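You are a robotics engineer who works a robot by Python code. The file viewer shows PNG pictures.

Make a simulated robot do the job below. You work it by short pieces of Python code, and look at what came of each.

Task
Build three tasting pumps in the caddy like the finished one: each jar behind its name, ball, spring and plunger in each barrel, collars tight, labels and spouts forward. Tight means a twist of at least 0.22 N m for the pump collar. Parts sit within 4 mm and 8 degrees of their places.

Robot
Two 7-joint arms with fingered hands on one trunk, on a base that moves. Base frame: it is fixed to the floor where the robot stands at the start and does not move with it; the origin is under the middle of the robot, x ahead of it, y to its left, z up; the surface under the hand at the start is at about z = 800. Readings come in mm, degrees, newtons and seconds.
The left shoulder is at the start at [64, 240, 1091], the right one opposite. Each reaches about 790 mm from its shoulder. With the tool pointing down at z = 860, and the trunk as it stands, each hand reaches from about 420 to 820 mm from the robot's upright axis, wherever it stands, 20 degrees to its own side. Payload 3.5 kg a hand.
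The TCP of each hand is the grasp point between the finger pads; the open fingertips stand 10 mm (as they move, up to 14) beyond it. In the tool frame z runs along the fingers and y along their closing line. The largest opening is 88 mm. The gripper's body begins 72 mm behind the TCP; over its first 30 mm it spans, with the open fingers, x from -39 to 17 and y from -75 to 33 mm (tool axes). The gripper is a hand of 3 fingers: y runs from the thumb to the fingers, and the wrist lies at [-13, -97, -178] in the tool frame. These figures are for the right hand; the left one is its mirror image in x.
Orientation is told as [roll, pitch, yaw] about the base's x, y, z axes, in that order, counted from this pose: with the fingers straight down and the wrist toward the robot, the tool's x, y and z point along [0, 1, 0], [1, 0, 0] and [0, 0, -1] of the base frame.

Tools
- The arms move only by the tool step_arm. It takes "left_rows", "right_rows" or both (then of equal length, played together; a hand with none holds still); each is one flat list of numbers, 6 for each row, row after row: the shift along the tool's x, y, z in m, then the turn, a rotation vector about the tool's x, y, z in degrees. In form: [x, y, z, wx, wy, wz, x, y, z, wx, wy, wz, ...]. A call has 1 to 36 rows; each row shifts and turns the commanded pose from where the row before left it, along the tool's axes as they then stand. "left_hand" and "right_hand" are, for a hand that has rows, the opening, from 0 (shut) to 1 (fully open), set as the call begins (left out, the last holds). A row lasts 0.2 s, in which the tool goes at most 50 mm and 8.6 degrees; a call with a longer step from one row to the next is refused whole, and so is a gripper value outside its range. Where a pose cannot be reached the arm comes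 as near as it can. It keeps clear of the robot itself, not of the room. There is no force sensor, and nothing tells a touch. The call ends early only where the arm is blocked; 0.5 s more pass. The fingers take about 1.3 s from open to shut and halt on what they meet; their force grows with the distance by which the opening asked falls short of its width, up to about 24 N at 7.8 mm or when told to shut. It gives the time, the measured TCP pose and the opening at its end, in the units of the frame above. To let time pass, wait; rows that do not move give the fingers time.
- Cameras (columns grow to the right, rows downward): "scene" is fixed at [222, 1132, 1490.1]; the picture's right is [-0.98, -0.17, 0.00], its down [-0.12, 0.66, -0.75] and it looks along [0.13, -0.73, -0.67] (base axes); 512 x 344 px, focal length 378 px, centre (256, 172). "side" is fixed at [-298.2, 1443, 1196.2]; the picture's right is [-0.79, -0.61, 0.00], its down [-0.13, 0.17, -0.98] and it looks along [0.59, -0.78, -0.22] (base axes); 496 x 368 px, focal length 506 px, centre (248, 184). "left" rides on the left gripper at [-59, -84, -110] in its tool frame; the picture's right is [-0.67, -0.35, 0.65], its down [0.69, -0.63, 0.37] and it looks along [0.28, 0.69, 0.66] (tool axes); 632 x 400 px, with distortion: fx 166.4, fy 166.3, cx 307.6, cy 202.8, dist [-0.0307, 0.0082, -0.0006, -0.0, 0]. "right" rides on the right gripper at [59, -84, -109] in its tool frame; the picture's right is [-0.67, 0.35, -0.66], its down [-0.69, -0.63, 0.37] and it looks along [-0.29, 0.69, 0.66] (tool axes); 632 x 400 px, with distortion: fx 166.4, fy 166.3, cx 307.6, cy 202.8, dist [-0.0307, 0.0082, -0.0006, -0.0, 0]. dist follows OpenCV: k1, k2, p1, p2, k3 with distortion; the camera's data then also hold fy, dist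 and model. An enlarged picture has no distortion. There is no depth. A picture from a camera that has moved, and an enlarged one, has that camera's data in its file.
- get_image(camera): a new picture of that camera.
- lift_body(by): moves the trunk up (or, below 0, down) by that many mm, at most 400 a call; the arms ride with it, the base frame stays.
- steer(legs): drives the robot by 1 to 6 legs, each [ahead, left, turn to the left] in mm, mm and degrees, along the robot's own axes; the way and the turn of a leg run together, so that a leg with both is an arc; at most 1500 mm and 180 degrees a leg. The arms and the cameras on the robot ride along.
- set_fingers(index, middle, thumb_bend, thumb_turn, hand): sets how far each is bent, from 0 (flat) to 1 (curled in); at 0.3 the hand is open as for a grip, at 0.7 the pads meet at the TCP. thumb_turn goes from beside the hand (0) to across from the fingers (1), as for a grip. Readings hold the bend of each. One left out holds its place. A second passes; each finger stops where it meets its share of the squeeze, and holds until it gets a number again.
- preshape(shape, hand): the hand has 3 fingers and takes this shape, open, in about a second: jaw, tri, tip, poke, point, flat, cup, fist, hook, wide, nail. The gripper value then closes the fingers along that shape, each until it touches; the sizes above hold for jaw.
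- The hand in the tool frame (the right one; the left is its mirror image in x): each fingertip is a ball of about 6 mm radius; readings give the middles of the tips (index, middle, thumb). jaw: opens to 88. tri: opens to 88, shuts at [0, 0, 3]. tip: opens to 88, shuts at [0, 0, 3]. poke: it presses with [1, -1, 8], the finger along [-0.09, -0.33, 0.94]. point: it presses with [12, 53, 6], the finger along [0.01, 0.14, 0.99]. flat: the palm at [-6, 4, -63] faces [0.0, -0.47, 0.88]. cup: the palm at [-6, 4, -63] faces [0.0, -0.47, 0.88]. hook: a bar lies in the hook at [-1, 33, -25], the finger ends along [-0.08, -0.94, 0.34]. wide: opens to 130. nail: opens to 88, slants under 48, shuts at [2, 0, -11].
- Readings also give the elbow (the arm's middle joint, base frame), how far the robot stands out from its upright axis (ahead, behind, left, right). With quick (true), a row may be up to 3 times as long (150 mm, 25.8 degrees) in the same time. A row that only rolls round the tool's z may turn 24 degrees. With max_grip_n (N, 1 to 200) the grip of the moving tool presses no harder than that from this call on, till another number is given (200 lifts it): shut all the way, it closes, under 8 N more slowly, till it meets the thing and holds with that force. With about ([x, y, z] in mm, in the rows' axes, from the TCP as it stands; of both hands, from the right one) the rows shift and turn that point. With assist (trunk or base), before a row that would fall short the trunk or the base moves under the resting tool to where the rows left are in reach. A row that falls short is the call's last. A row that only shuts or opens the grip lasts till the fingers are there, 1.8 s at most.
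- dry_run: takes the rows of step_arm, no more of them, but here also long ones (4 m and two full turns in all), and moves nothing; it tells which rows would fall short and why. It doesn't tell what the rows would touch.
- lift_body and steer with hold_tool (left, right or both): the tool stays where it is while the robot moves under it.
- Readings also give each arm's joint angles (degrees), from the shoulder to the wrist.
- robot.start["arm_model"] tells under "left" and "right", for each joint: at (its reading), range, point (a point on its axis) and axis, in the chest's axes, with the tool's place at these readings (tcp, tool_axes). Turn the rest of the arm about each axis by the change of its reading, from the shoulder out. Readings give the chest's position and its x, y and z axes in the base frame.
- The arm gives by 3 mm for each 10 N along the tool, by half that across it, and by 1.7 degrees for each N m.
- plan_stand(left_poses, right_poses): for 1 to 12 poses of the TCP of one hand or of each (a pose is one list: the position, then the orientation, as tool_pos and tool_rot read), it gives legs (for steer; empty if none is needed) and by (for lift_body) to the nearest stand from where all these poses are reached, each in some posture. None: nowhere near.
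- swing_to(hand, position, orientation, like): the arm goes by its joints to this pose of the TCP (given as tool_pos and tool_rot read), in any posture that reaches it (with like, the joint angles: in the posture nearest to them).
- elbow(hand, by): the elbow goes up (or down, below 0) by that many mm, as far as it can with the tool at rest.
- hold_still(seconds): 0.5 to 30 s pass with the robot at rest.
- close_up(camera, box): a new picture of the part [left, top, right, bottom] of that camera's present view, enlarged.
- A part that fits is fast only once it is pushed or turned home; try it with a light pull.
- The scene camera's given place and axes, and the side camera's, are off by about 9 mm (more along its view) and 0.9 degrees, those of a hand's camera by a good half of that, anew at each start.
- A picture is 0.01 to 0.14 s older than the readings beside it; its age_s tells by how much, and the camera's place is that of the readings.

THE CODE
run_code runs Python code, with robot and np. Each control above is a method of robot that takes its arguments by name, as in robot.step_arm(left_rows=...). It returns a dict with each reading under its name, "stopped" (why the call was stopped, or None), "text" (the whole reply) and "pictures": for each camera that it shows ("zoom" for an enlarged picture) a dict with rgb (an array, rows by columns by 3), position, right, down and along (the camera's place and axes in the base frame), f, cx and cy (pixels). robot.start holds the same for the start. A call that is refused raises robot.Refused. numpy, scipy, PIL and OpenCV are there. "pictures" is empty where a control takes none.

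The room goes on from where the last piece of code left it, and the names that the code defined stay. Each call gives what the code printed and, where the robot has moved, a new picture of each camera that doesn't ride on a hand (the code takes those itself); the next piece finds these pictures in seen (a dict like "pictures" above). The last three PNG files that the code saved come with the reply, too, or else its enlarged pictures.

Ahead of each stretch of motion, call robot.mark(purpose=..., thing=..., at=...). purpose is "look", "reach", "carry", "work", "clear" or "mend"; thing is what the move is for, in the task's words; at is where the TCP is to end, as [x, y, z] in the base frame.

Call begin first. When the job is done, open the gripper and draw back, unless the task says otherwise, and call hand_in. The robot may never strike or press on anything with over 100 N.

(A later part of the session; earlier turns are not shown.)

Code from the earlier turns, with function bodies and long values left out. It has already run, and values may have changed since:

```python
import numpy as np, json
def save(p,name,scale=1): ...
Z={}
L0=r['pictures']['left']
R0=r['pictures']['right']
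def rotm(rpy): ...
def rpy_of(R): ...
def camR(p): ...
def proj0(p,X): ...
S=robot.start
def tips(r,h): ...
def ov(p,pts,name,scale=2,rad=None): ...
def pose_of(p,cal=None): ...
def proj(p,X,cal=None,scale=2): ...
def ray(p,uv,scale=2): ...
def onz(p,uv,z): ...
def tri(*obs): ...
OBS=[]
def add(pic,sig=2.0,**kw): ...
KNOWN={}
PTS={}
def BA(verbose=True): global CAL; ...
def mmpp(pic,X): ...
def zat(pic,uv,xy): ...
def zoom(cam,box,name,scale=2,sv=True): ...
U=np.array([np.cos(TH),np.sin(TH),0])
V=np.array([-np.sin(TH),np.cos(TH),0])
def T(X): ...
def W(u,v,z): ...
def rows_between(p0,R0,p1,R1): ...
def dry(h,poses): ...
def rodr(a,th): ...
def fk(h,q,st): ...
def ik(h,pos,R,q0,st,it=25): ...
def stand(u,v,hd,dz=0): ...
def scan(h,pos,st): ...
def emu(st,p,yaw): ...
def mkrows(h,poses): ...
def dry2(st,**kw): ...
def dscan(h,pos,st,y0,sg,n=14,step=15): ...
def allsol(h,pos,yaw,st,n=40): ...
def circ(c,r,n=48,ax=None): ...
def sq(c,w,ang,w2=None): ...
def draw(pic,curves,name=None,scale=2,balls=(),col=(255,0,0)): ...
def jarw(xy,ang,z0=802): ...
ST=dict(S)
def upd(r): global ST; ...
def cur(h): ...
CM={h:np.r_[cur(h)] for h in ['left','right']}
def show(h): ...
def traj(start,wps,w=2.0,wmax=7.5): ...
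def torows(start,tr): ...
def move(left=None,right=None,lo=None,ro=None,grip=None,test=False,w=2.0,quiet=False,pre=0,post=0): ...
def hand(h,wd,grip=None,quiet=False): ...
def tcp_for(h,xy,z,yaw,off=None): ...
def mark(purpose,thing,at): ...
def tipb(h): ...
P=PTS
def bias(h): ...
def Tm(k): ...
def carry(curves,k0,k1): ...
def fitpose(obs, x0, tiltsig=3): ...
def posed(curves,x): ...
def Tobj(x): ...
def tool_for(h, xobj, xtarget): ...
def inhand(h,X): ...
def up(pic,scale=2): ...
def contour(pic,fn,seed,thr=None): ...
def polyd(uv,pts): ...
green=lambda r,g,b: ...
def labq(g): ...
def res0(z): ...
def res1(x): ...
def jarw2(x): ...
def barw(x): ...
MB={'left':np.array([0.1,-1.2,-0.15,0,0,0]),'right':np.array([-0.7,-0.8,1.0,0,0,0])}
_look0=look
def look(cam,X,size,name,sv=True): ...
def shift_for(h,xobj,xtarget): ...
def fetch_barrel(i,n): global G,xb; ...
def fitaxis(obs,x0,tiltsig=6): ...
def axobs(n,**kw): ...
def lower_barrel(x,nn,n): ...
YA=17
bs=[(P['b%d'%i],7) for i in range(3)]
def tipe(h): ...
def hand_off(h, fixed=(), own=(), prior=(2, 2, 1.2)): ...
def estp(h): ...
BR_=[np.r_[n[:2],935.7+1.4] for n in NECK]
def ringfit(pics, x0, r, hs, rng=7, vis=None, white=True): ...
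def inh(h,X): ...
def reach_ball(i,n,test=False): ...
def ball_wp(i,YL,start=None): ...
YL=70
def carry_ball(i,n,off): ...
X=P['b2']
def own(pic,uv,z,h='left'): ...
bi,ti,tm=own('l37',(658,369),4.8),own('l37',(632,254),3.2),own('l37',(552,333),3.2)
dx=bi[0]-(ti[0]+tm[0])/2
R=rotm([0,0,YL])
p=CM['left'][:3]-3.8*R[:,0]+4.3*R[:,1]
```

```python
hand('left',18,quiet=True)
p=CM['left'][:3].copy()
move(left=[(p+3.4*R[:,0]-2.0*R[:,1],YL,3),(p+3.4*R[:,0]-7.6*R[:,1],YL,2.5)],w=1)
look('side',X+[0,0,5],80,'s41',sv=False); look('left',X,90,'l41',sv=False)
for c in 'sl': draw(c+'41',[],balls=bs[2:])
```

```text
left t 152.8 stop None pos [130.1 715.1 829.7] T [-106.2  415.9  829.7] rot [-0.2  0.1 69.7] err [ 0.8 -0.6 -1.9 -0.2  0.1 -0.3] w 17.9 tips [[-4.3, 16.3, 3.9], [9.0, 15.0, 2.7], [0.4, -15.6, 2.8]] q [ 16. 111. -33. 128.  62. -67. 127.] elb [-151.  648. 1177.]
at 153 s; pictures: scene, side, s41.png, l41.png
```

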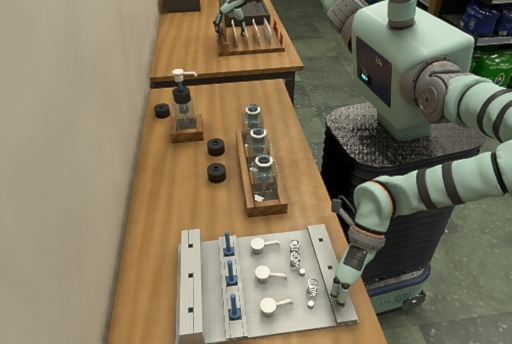

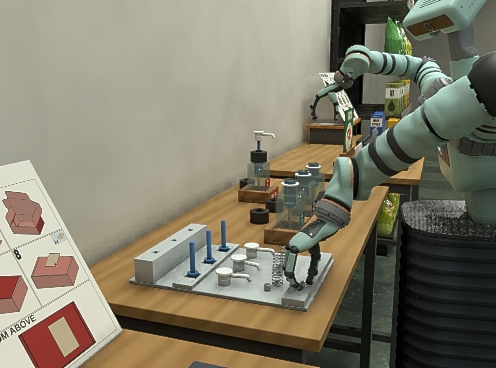

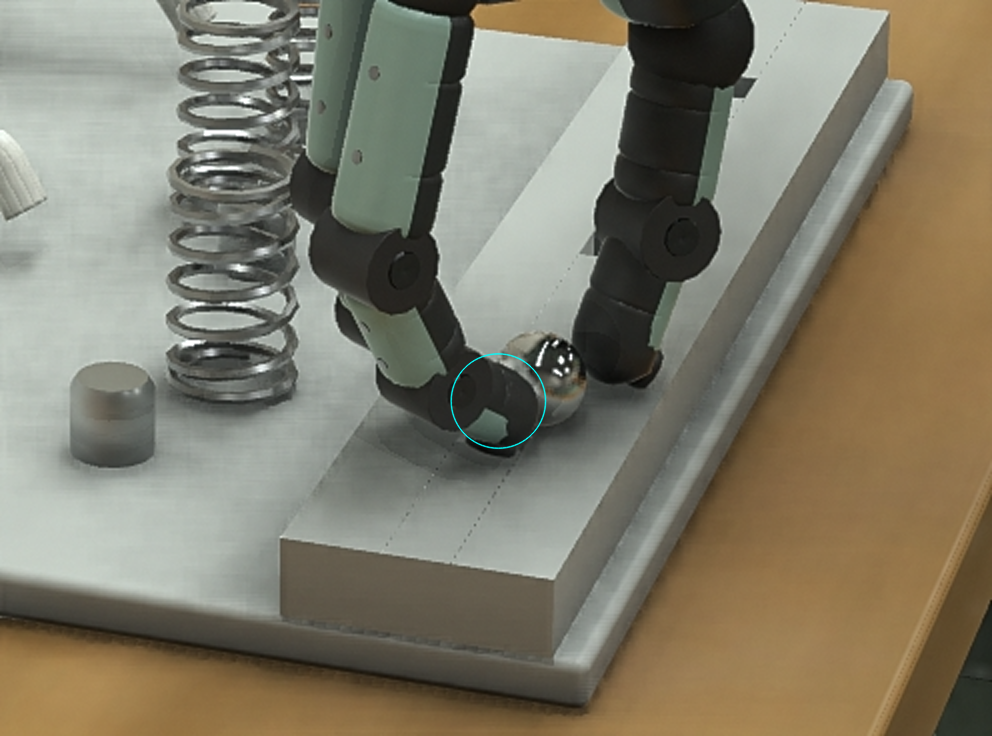

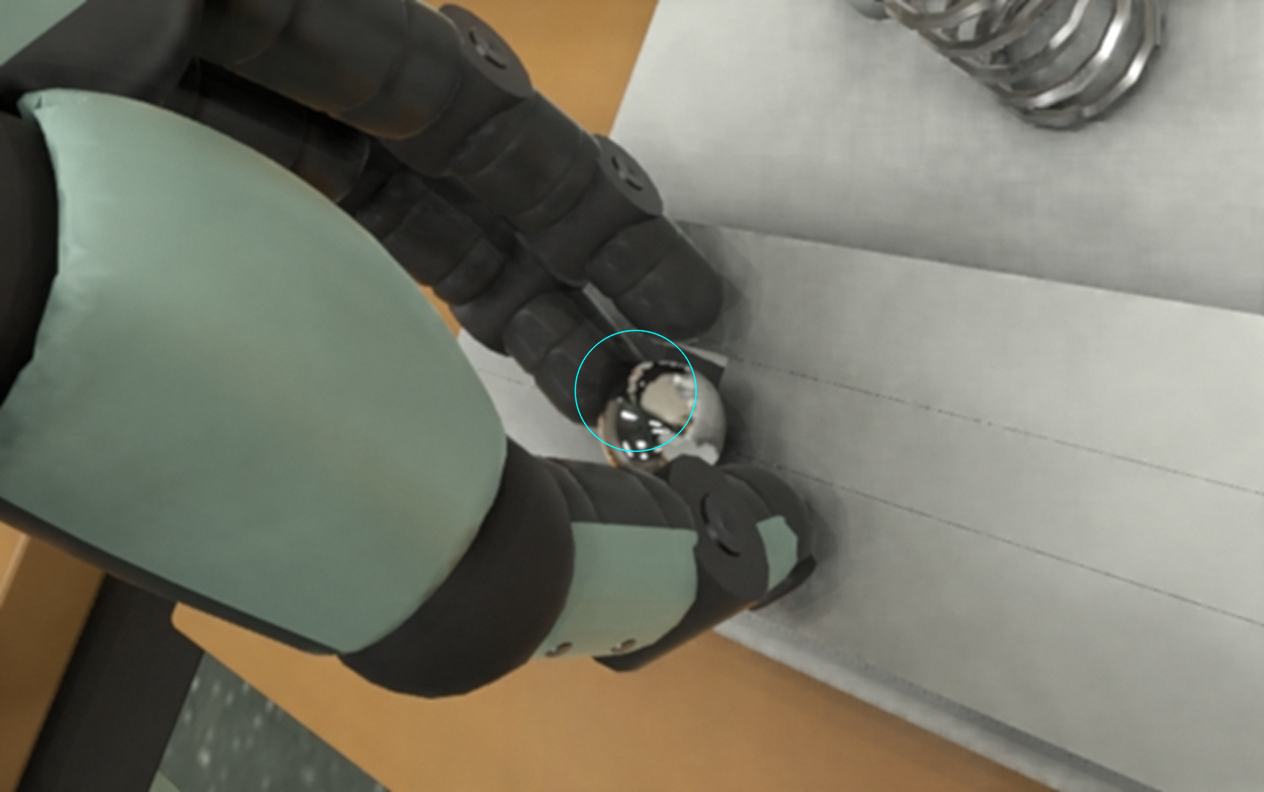

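```python
bi,ti,tm=own('l41',(662,421),3.3),own('l41',(676,294),3.2),own('l41',(586,376),3.2); print(bi,ti,tm)
dx=bi[0]-((ti[0]+tm[0])/2-0.7); print(dx)
if abs(dx)>0.8: move(left=[(CM['left'][:3]+np.clip(dx,-2.5,2.5)*R[:,0],YL,2.5)],w=1)
hand('left',0,grip=5)
look('side',X+[0,0,5],80,'s42',sv=False); look('left',X,90,'l42',sv=False)
for c in 'sl': draw(c+'42',[],balls=bs[2:])
```

```text
[3.5 3.3 3.3] [-5.3 15.4  3.2] [10.3 16.1  3.2]
1.6999999999999995
left t 153.7 stop None pos [128.3 716.5 830.2] T [-107.5  417.8  830.2] rot [-0.2  0.1 69.6] err [ 0.6  0.2 -1.4 -0.2  0.1 -0.4] w 17.1 tips [[-4.6, 15.1, 3.6], [9.0, 15.0, 2.7], [0.4, -15.6, 2.8]] q [ 16. 112. -34. 128.  62. -66. 127.] elb [-149.  650. 1183.]
left t 155.0 stop None pos [128.3 716.4 830.1] T [-107.6  417.7  830.1] rot [-0.1  0.1 69.7] err [ 0.6  0.1 -1.5 -0.1  0.1 -0.3] w 6.9 tips [[-4.8, 7.2, 4.5], [9.3, 10.4, 2.9], [0.6, -10.2, 2.3]] q [ 16. 112. -34. 128.  62. -66. 127.] elb [-149.  650. 1183.]
at 155 s; pictures: scene, side, s42.png, l42.png
```

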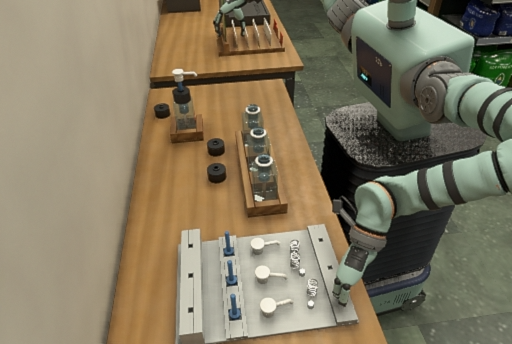

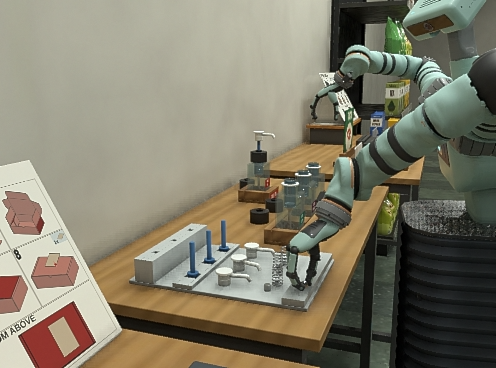

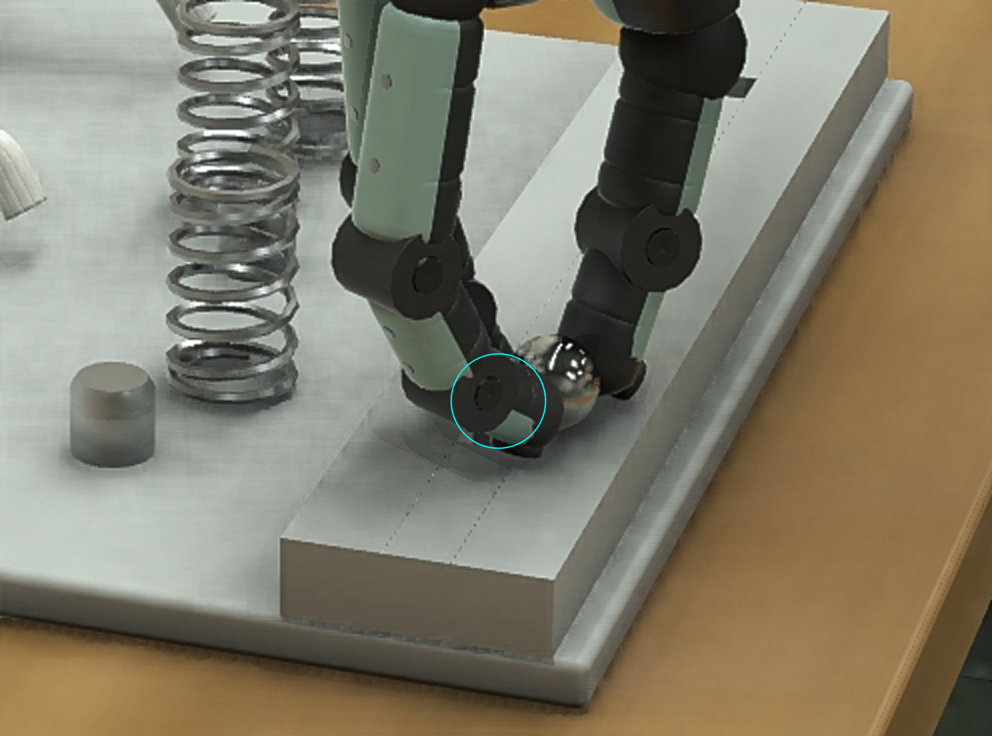

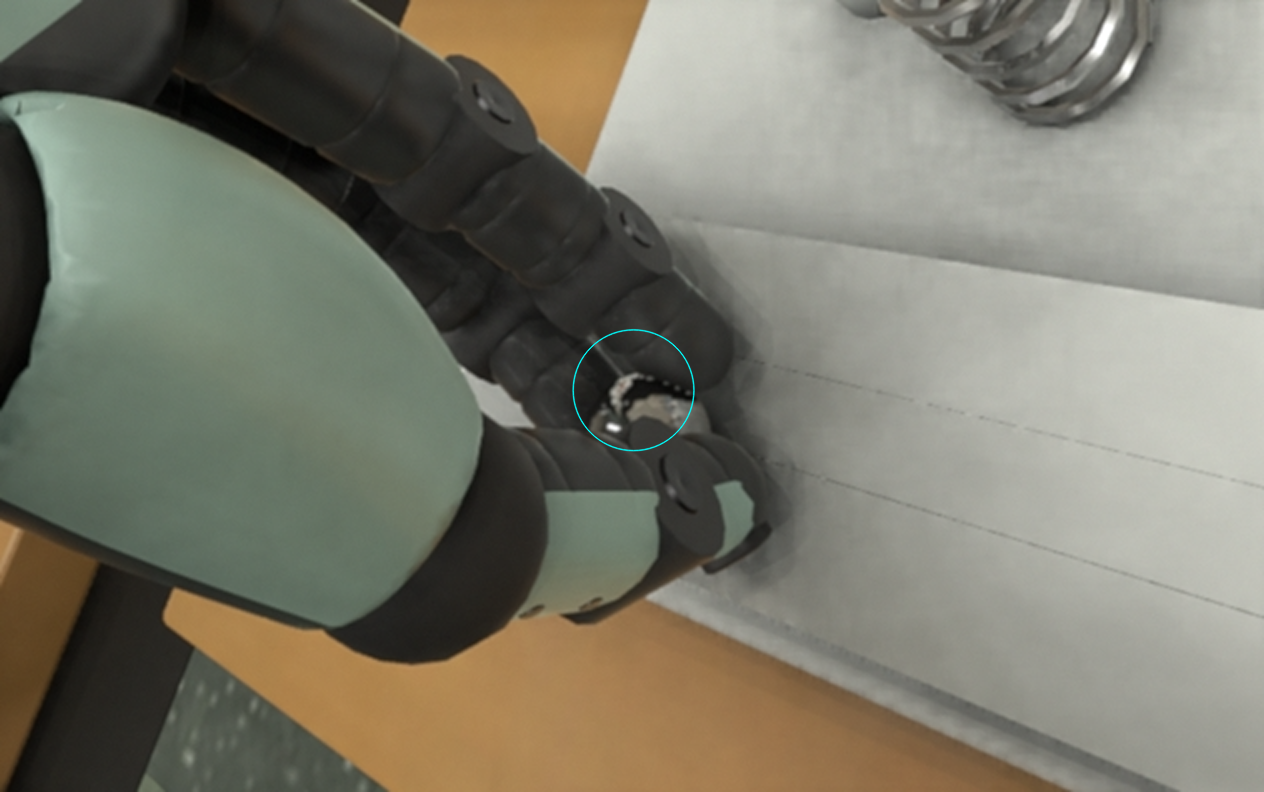

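```python
t0_=np.array(ST['left_fingertips'])
mark('carry','ball',tcp_for('left',BR_[2],961.5,YA))
move(left=[(CM['left'][:3]+[0,0,4],YL,2)],w=1)
t1_=np.array(ST['left_fingertips'])
look('left',X,90,'l43',sv=True); look('side',X+[0,0,5],80,'s43',sv=True)
if np.abs(t1_-t0_)[:,1].max()<1.6:
    carry_ball(2,'44',[3.8,0.3])
```

```text
left t 156.0 stop None pos [129.3 715.2 834.5] T [-106.9  416.3  834.5] rot [-0.2  0.1 69.6] err [ 1.6 -1.1 -1.1 -0.2  0.1 -0.4] w 6.1 tips [[-4.8, 7.2, 4.5], [9.3, 10.4, 2.9], [0.0, -11.1, 3.4]] q [ 16. 113. -34. 129.  63. -66. 127.] elb [-152.  645. 1187.]
left t 160.5 stop None pos [321.6 455.3 961. ] T [  1.8 111.8 961. ] rot [-0.2  0.1 17. ] err [ 0.9 -1.9 -0.8 -0.2  0.1  0. ] w 5.5 tips [[-4.7, 6.2, 3.7], [10.1, 10.6, 2.6], [0.3, -10.1, 1.1]] q [  71.   64.  -41.  133.   97. -115.  107.] elb [  52.  660. 1060.]
at 160 s; pictures: scene, side, c44.png, s44.png, l44.png
```

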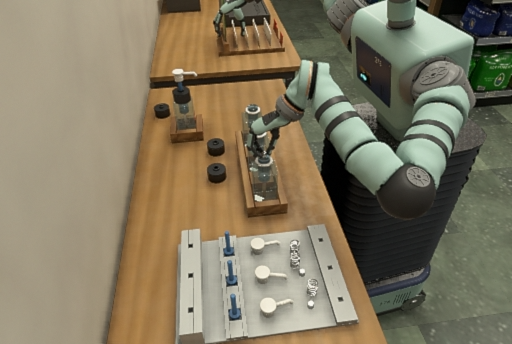

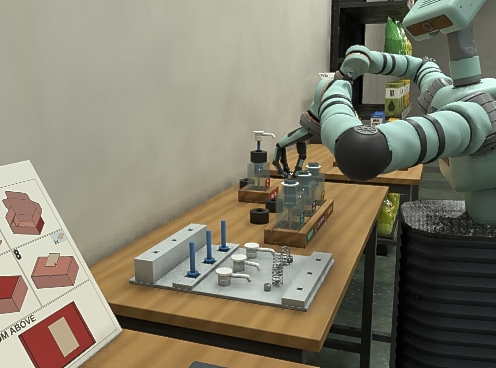

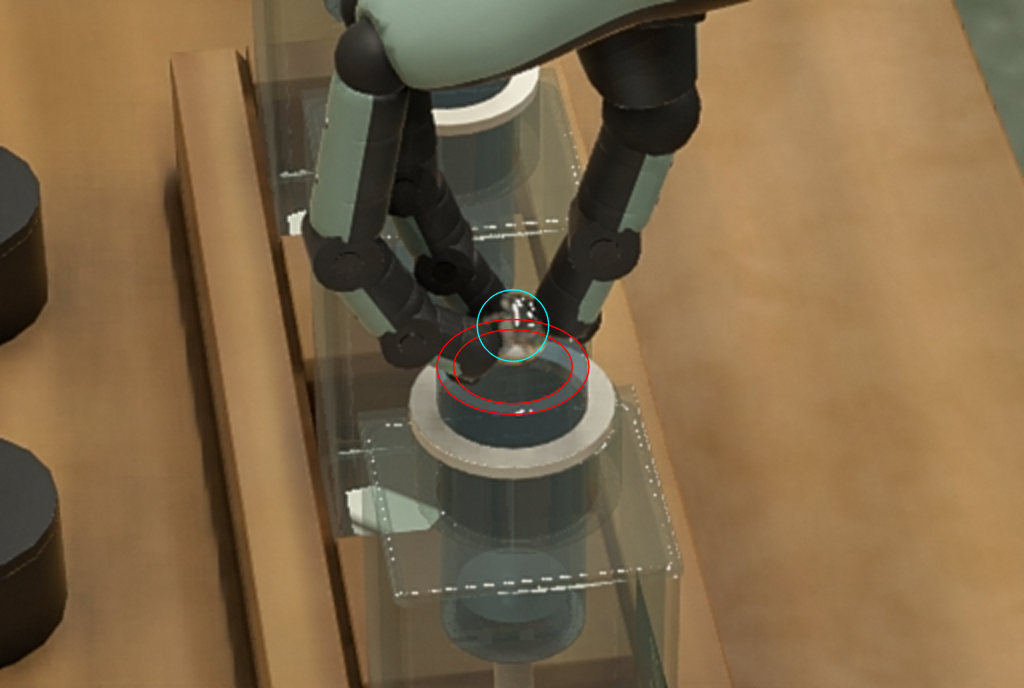

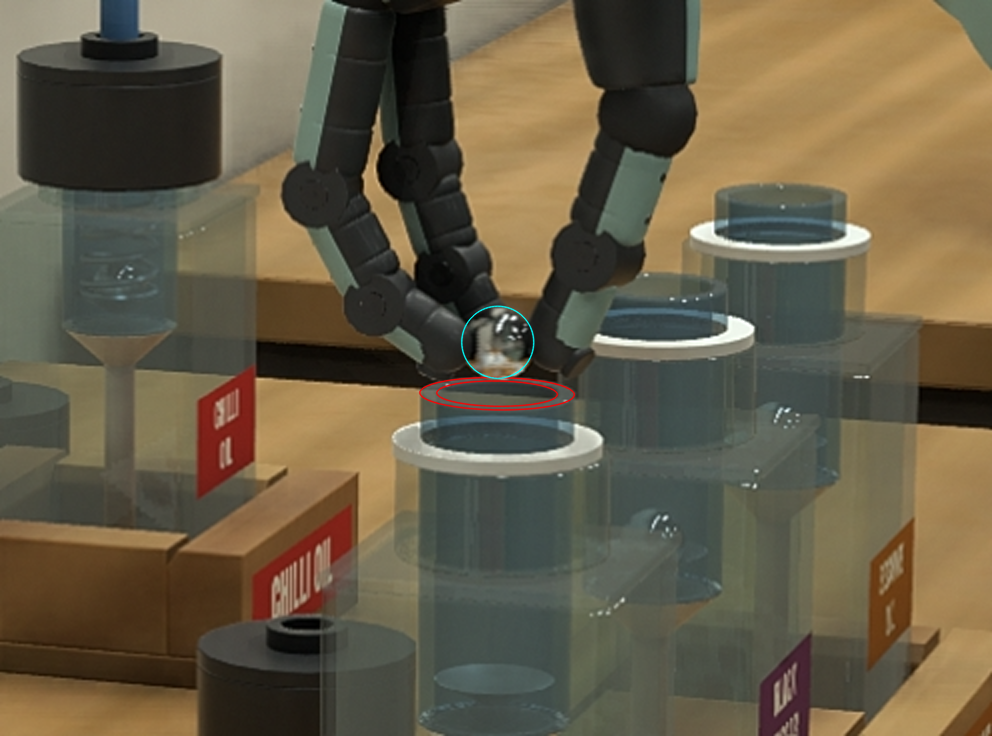

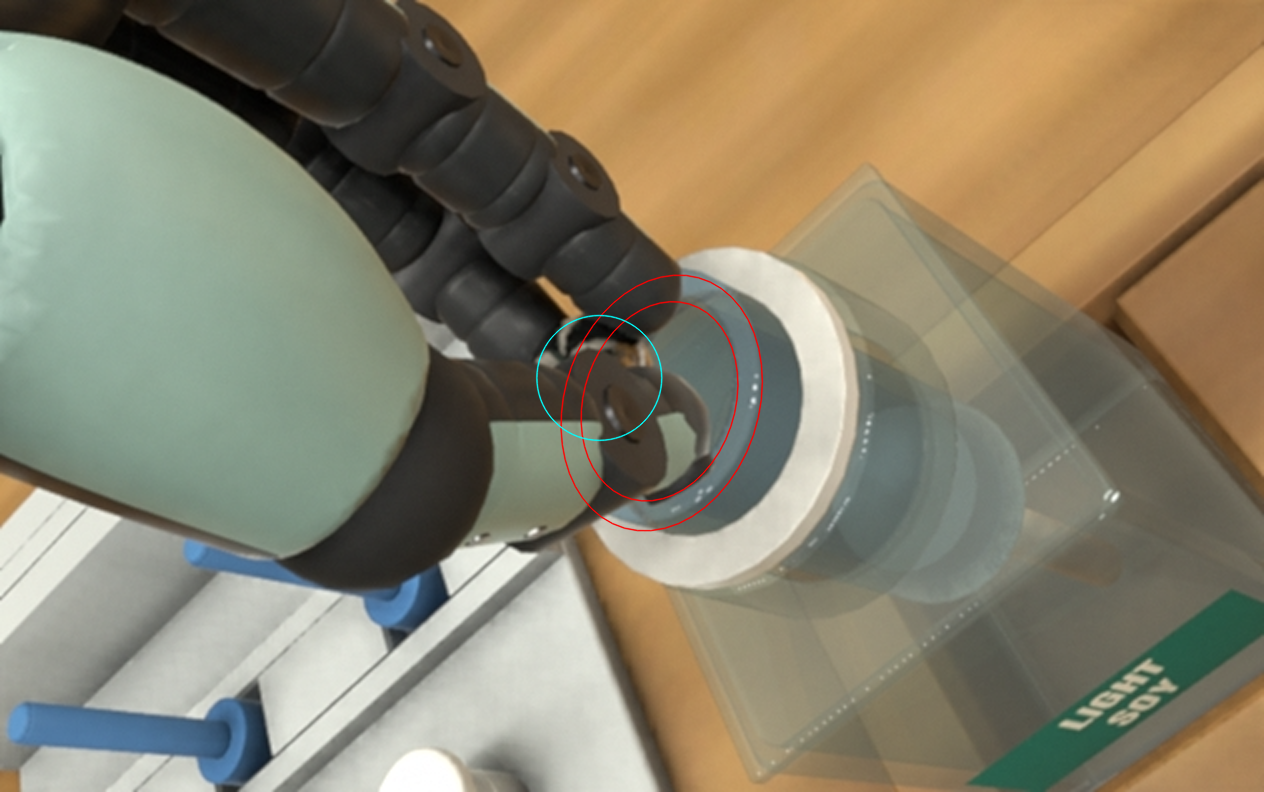

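```python
hand('left',30,quiet=True)
look('side',BR_[1]-[0,0,20],110,'s45')
X=W(-42,335,828)
look('scene',X,125,'c46'); look('side',X,100,'s46')
```

```text
at 162 s; pictures: scene, side, s45.png, c46.png, s46.png
```

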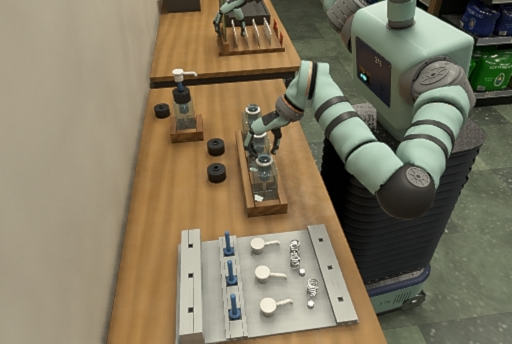

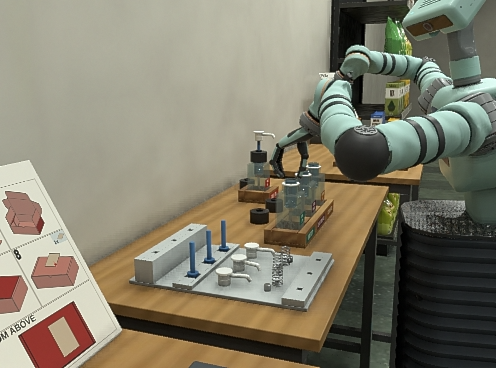

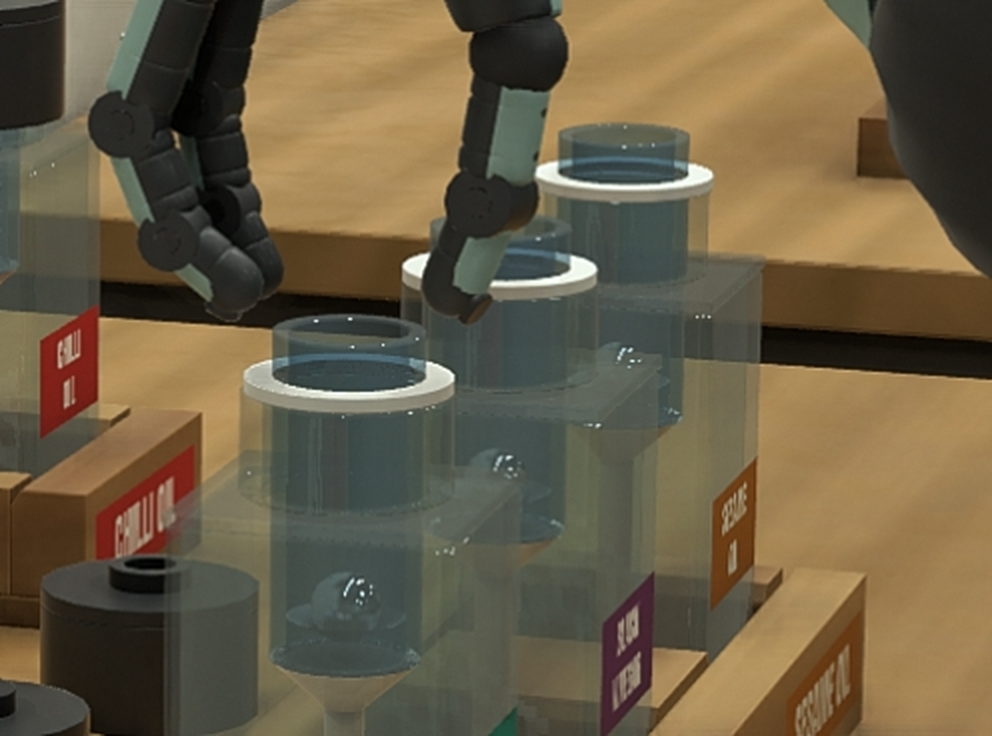

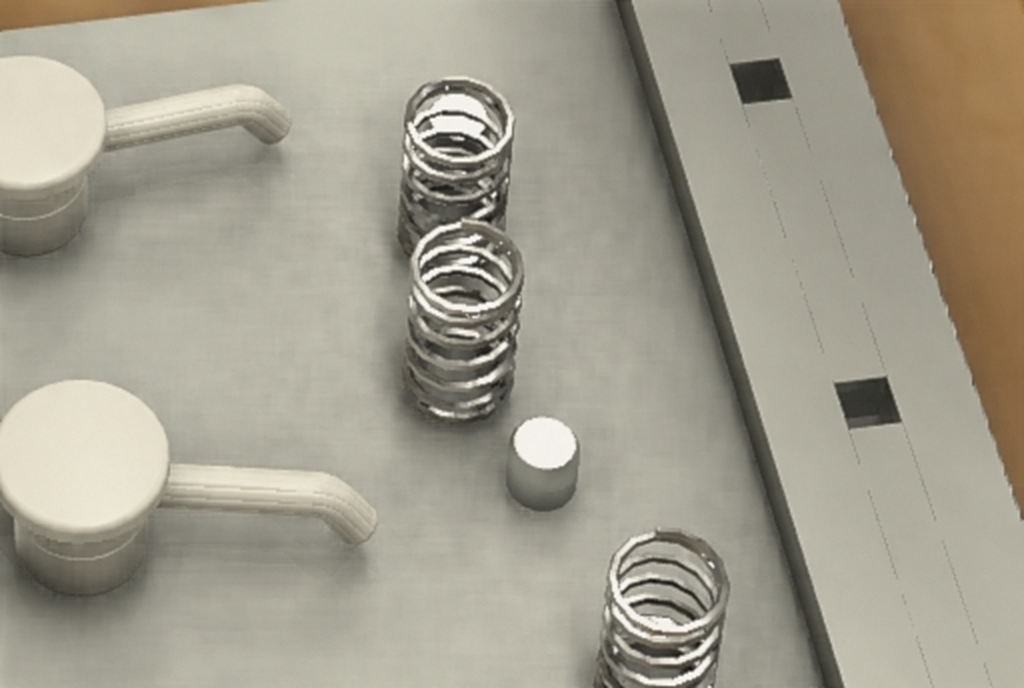

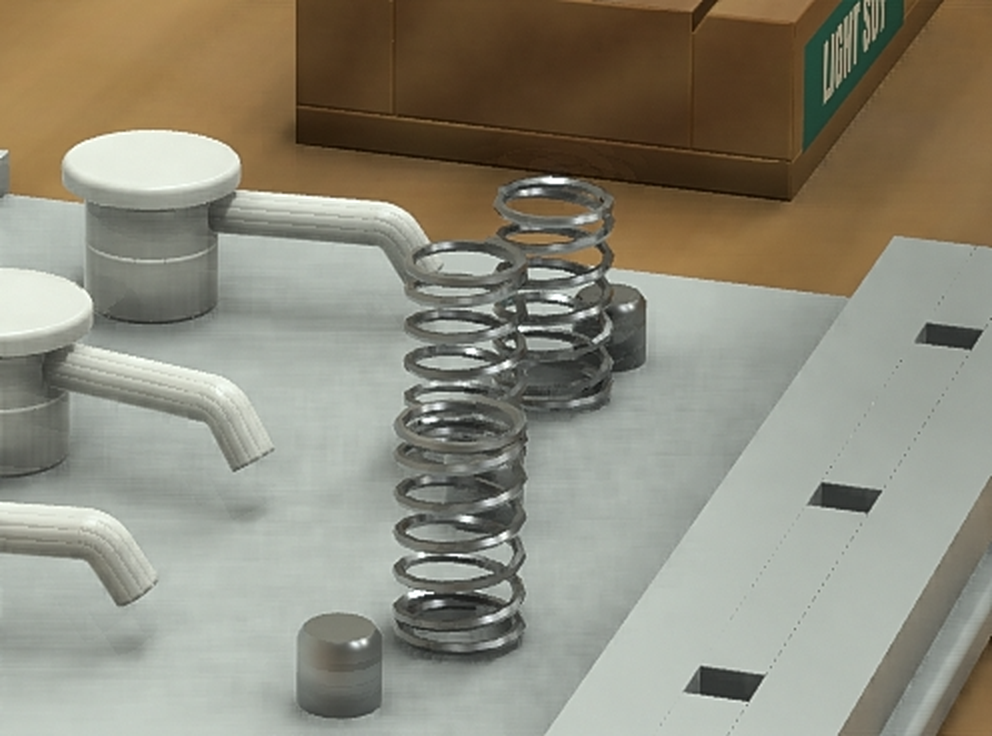

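```python
add('l21',6,b0=(636,377),b1=(352,631),rl=(938,293)); add('c21',rl=(543,204)); add('s21',rl=(661,377))
add('l26',8,b0=(636,369),b1=(252,727),rl=(1046,247)); add('l32',8,b1=(652,371)); add('l37',8,b2=(658,369))
add('l13',6,f0=(630,389),f2=(178,714))
for i in range(3): KNOWN.pop('B%d'%i,None)
add('l24',8,kA=(785,122),cD=(1120,165)); add('l30',8,kA=(774,108),cD=(1103,155)); add('l35',8,kB=(742,121)); add('l15',4,kA=(731,264),cD=(916,304)); add('l17',4,kB=(707,263),kA=(927,81)); add('l19',4,kB=(911,89),cB=(868,697),h0=(540,611),p1=(322,557),p2=(234,635))
old={k:v.copy() for k,v in P.items()}
BA(verbose=False)
CC=np.mean([P[k] for k in ['cA','cB','cC','cD']],0); print(CC); ZC=CC[2]; CC[2]=0; ZT=P['cAb'][2]; ZF=ZT+8; ZN=ZF+127.5
print({k:(P[k]-old[k]).round(1) for k in ['b0','b2','f0','p0','h0','kA','kC','cA']})
SP=[]
for a,b in [((460,121),(554,197)),((467,269),(465,264)),((668,585),(460,425))]:
    X,e=tri(('c46',a),('s46',b)); SP.append(X); print(T(X),e)
print('od',133*mmpp('s46',SP[2]),122*mmpp('c46',SP[2]),'bottom',zat('s46',(458,630),SP[2]))
```

```text
cost 65.51377405371751 474 162
scene [ -1.21   1.34 -14.79   1.     0.09   1.26] [1.57 1.39 1.5  0.08 0.09 0.1 ]
side [ 1.35 -1.5   0.94 -0.02  0.25  0.33] [1.47 1.38 2.14 0.06 0.06 0.1 ]
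left [ 2.06  2.   -3.14 -0.04  0.13  0.04] [0.56 0.5  0.6  0.08 0.09 0.07]
right [-0.73 -7.59 -6.72 -0.45 -0.2  -0.44] [0.76 0.93 0.98 0.21 0.19 0.15]
[('s_caddy', 'cD', array([ 3.1, -1.1])), ('l_caddy', 'cD', array([-5.2,  0.1])), ('l_caddy', 'd1', array([0.4, 3.2])), ('l_caddy', 'd2', array([-3.2,  0.5])), ('s_vin', 'v1', array([3.2, 0. ])), ('l5', 'd4', array([ 6.4, -1.1])), ('l6', 'd4', array([-5. , -1.8]))]
[353.07570607 347.68410392 836.8463715 ]
{'b0': array([ 2.3, -1.5,  0.2]), 'b2': array([ 2.7, -1.7,  0.2]), 'f0': array([ 0.5, -1.3,  0.5]), 'p0': array([ 1. , -1.2,  0.6]), 'h0': array([ 1.3, -1.1,  0.7]), 'kA': array([ 0.3, -0.3,  0.9]), 'kC': array([-0.7, -0.5,  1. ]), 'cA': array([ 1. , -0.7,  0.8])}
[-39.1 294.2 845. ] [0.1, 0.1]
[-33.3 326.5 843.7] [0.1, 0.1]
[-53.3 395.4 844.1] [0.1, 0.1]
od 20.510215305091975 20.675018440354194 bottom (np.float64(810.2), 0.1)
at 162 s; pictures: none, as the robot has not moved
```

```python
MB['left']=np.array([0.7,-0.7,-0.3,0,0,0])
def sprw(x): return posed([circ([0,0,0],10.25),circ([0,0,-34.5],10.25)],x)
def reach_spring(i,n):
    s=SP[i].copy(); s[2]=844.3; p=CM['left'][:3].copy(); a=CM['left'][3:].copy()
    g=tcp_for('left',s,842,YA,[1.6,-0.7,0])-MB['left'][:3]; mark('reach','spring',g)
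    wp=[(p+[0,0,22]+10*V,a,14)]
    if T(p)[1]<100: wp+=[(W(0,170,990),YA,40)]
    wp+=[(g+[0,0,110]-35*V+15*U,YA,36),(g+[0,0,45],YA,30),(g+[0,0,16],YA,16),(g,YA,7)]
    move(left=wp,lo=32)
    look('scene',s,80,'c'+n,sv=False); look('side',s,80,'s'+n,sv=False); look('left',s,90,'l'+n,sv=False)
    for c in 'csl': draw(c+n,sprw(np.r_[s,0,0,0]),balls=tipe('left'))
    print(inh('left',s).round(1))
reach_spring(0,'47')
```

```text
left t 165.5 stop None pos [233.  615.2 840.7] T [-37.4 290.8 840.7] rot [-0.2  0.2 17. ] err [ 2.2 -2.1 -1.6 -0.2  0.2  0. ] w 30.2 tips [[-5.6, 21.1, 4.1], [8.3, 22.2, 2.2], [-0.3, -22.7, 3.4]] q [ 13.  76.  -6. 127.  74. -75.  59.] elb [-147.  654. 1007.]
[ 3.1 -1.6 -3.4]
at 165 s; pictures: scene, side, c47.png, s47.png, l47.png
```

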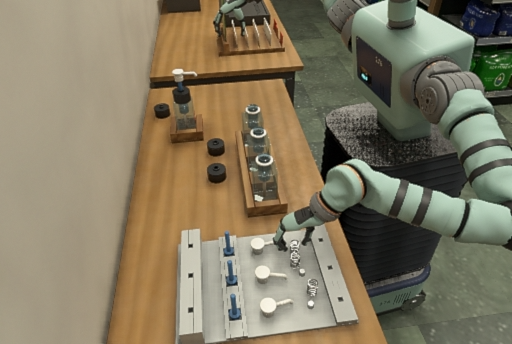

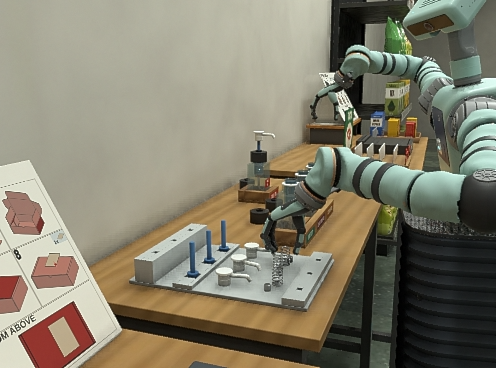

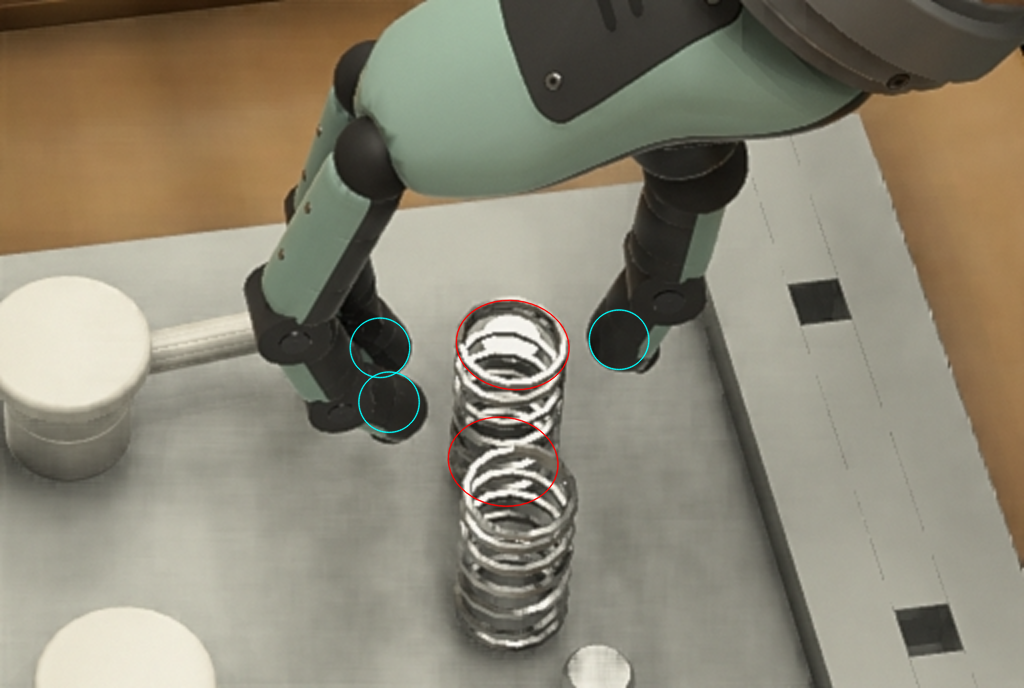

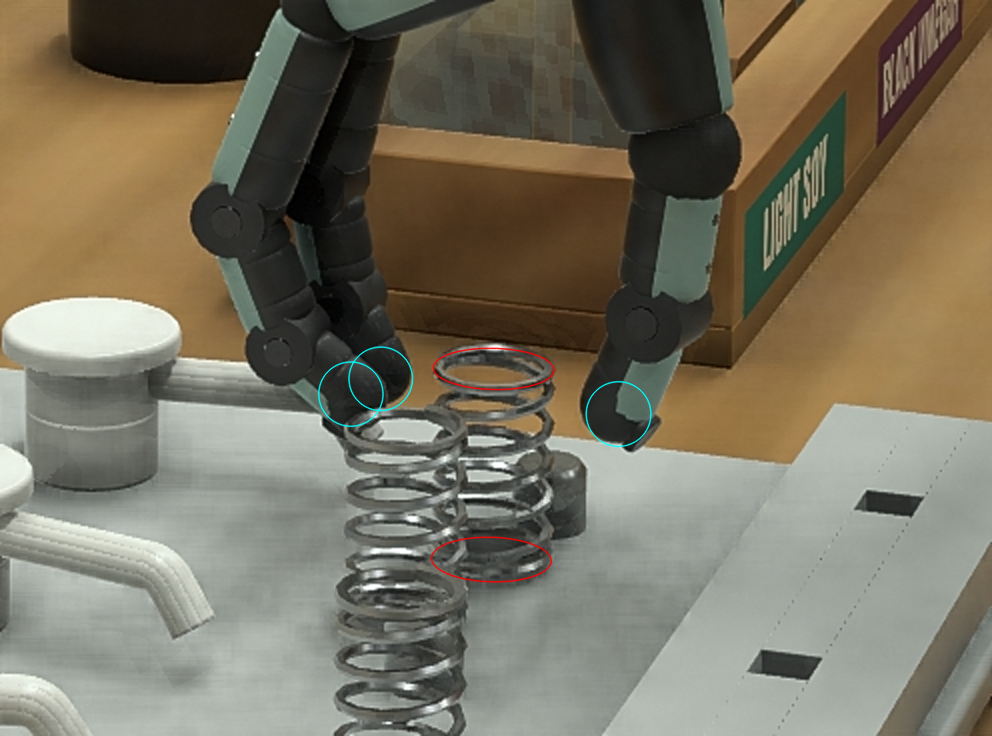

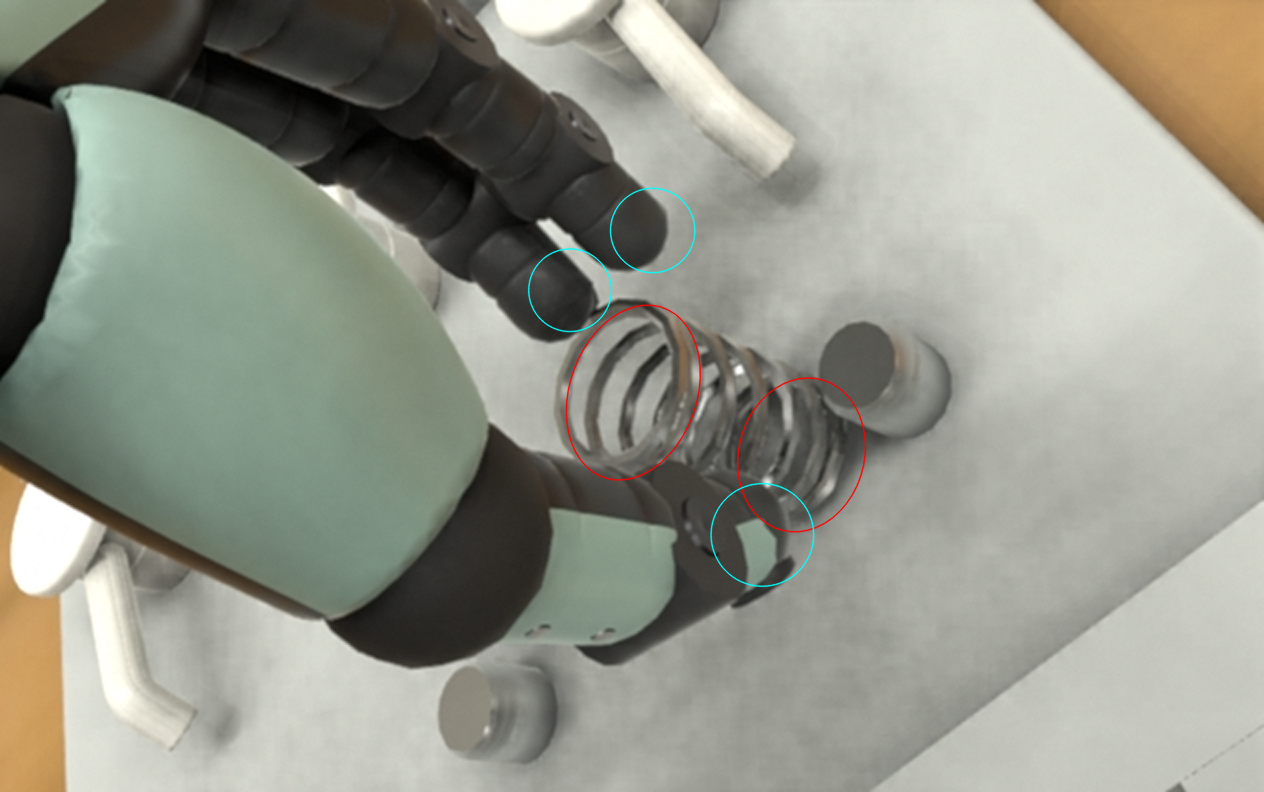

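```python
r=robot.get_image(camera='left'); print(r.keys()); print(r['text'][:400]); p=r['pictures']['left']
MOUNT={}
for h,pp in (('left',L0),('right',R0)):
    R_=rotm(S[h+'_tool_rot']); MOUNT[h]=(R_.T@(pp['position']-S[h+'_tool_pos']),R_.T@camR(pp)); print(MOUNT[h][0])
Rc=camR(p); Rt=Rc@MOUNT['left'][1].T; print('tool from picture',(p['position']-Rt@MOUNT['left'][0]).round(1),rpy_of(Rt).round(2),'ST',cur('left'),'CM',CM['left'].round(1))
```

```text
dict_keys(['stopped', 'text', 'taken', 'pictures'])
taken
[ -58.6         -82.80963279 -109.14469624]
[  57.16898695  -82.38790347 -107.55631219]
tool from picture [233.2 617.7 841.5] [-0.2   0.07 16.98] ST (array([233. , 615.2, 840.7]), array([-0.2,  0.2, 17. ])) CM [230.8 617.3 842.3   0.    0.   17. ]
at 165 s; pictures: none, as the robot has not moved
```

```python
MOUNT['left']=(np.array([-59,-84,-110.]),MOUNT['left'][1]); MOUNT['right']=(np.array([59,-84,-109.]),MOUNT['right'][1])
OBS[:]=[o for o in OBS if not (o[0][0] in 'lr' and o[1][0] in 'LR')]
def addtips(pic,obs):
    p=dict(Z[pic]); h=p['cam']; p['position']=MOUNT[h][0].copy(); p['_R']=MOUNT[h][1].copy(); Z['v'+pic]=p
    for j,(t,uv) in enumerate(obs):
        k='t_%s_%d'%(pic,j); KNOWN[k]=(np.array(t,float),0.55); PTS[k]=np.array(t,float); OBS.append(('v'+pic,k,uv[0],uv[1],3))
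addtips('l_tips',[((-4.9,48.7,1.8),(587,190)),((9.1,50,2.8),(545,238))])
addtips('l4',[((-4.8,36.8,3.4),(532,231)),((9,37.3,3.2),(492,270))])
addtips('l13',[((-4.8,42.6,3.3),(449,156)),((9,42.6,3.8),(402,204))])
addtips('l21',[((-5,26.9,3.1),(490,207)),((9,26.6,3),(433,263))])
addtips('l37',[((-5,15.4,3),(632,254)),((9.1,15.1,3),(552,333))])
addtips('l47',[((-5.2,21.3,3.5),(626,228)),((8.8,22,2.8),(554,298))])
addtips('r_tips',[((5.1,49.3,2),(613,198)),((-8.6,49.8,3.2),(657,246))])
addtips('r1',[((4.8,36.8,3.4),(781,221)),((-9.2,38,3),(826,259))])
# a hand picture's pose is good to about 1 mm only
OBS[:]=[(o[0],o[1],o[2],o[3],max(o[4],1.2/mmpp(o[0],PTS[o[1]]))) if o[0][0] in 'lr' else o for o in OBS]
old={k:v.copy() for k,v in P.items()}
BA(verbose=False)
CC=np.mean([P[k] for k in ['cA','cB','cC','cD']],0); print(CC); ZC=CC[2]; CC[2]=0; ZT=P['cAb'][2]; ZF=ZT+8; ZN=ZF+127.5
print({k:(P[k]-old[k]).round(1) for k in ['b0','b2','f0','p0','h0','kA','kC','cA']})
SP=[tri(('c46',a),('s46',b))[0] for a,b in [((460,121),(554,197)),((467,269),(465,264)),((668,585),(460,425))]]
_pr={}
def estp(h):
    k=CM[h].copy(); b=bias(h); 
    if _pr.get(h,(None,))[0]==ST['clock']: k[:3]+=0.35*b[:3]+0.35*(_pr[h][1]-CM[h][:3])+0.3*MB[h][:3]
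    else: k[:3]+=0.6*b[:3]+0.4*MB[h][:3]
    k[3:]+=0.5*b[3:]; return k
def look(cam,X,size,name,sv=True):
    p=_look0(cam,X,size,name,sv)
    if cam in('left','right'):
        Rt=camR(p)@MOUNT[cam][1].T; _pr[cam]=(ST['clock'],p['position']-Rt@MOUNT[cam][0])
        k=estp(cam); Rt=rotm(k[3:]); p['position']=k[:3]+Rt@MOUNT[cam][0]; p['_R']=Rt@MOUNT[cam][1]
    return p
s=SP[0].copy(); s[2]=844.5; n='47'
look('left',s,90,'l47b',sv=False); draw('l47b',sprw(np.r_[s,0,0,0]),balls=tipe('left'))
for c in 'cs': draw(c+n,sprw(np.r_[s,0,0,0]),balls=tipe('left'))
print(inh('left',s).round(1))
```

```text
cost 56.359835439015335 520 198
scene [ -0.98   1.53 -15.54   1.01   0.08   1.24] [1.61 1.41 1.59 0.08 0.1  0.1 ]
side [ 1.76 -1.25 -0.66 -0.03  0.23  0.31] [1.49 1.4  2.26 0.06 0.06 0.11]
left [ 2.82  2.61 -3.42  0.06  0.08  0.  ] [0.4  0.35 0.63 0.09 0.1  0.08]
right [-0.48 -5.   -6.44 -0.22 -0.18 -0.21] [0.85 0.88 1.17 0.22 0.21 0.16]
[('l_caddy', 'cD', array([-5.5,  0.2])), ('s_vin', 'v1', array([3.2, 0.2]))]
[353.00111843 347.20325869 836.27403596]
{'b0': array([-0.4, -0.2, -0.6]), 'b2': array([-0.5, -0.1, -0.6]), 'f0': array([-0. , -0.1, -0.5]), 'p0': array([-0.1, -0.1, -0.6]), 'h0': array([-0.1, -0.2, -0.6]), 'kA': array([ 0.2, -0.6, -0.6]), 'kC': array([ 0.7, -0.9, -0.6]), 'cA': array([-0.1, -0.3, -0.6])}
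[ 1.8 -2.5 -3.4]
at 165 s; pictures: l47b.png, c47.png, s47.png
```

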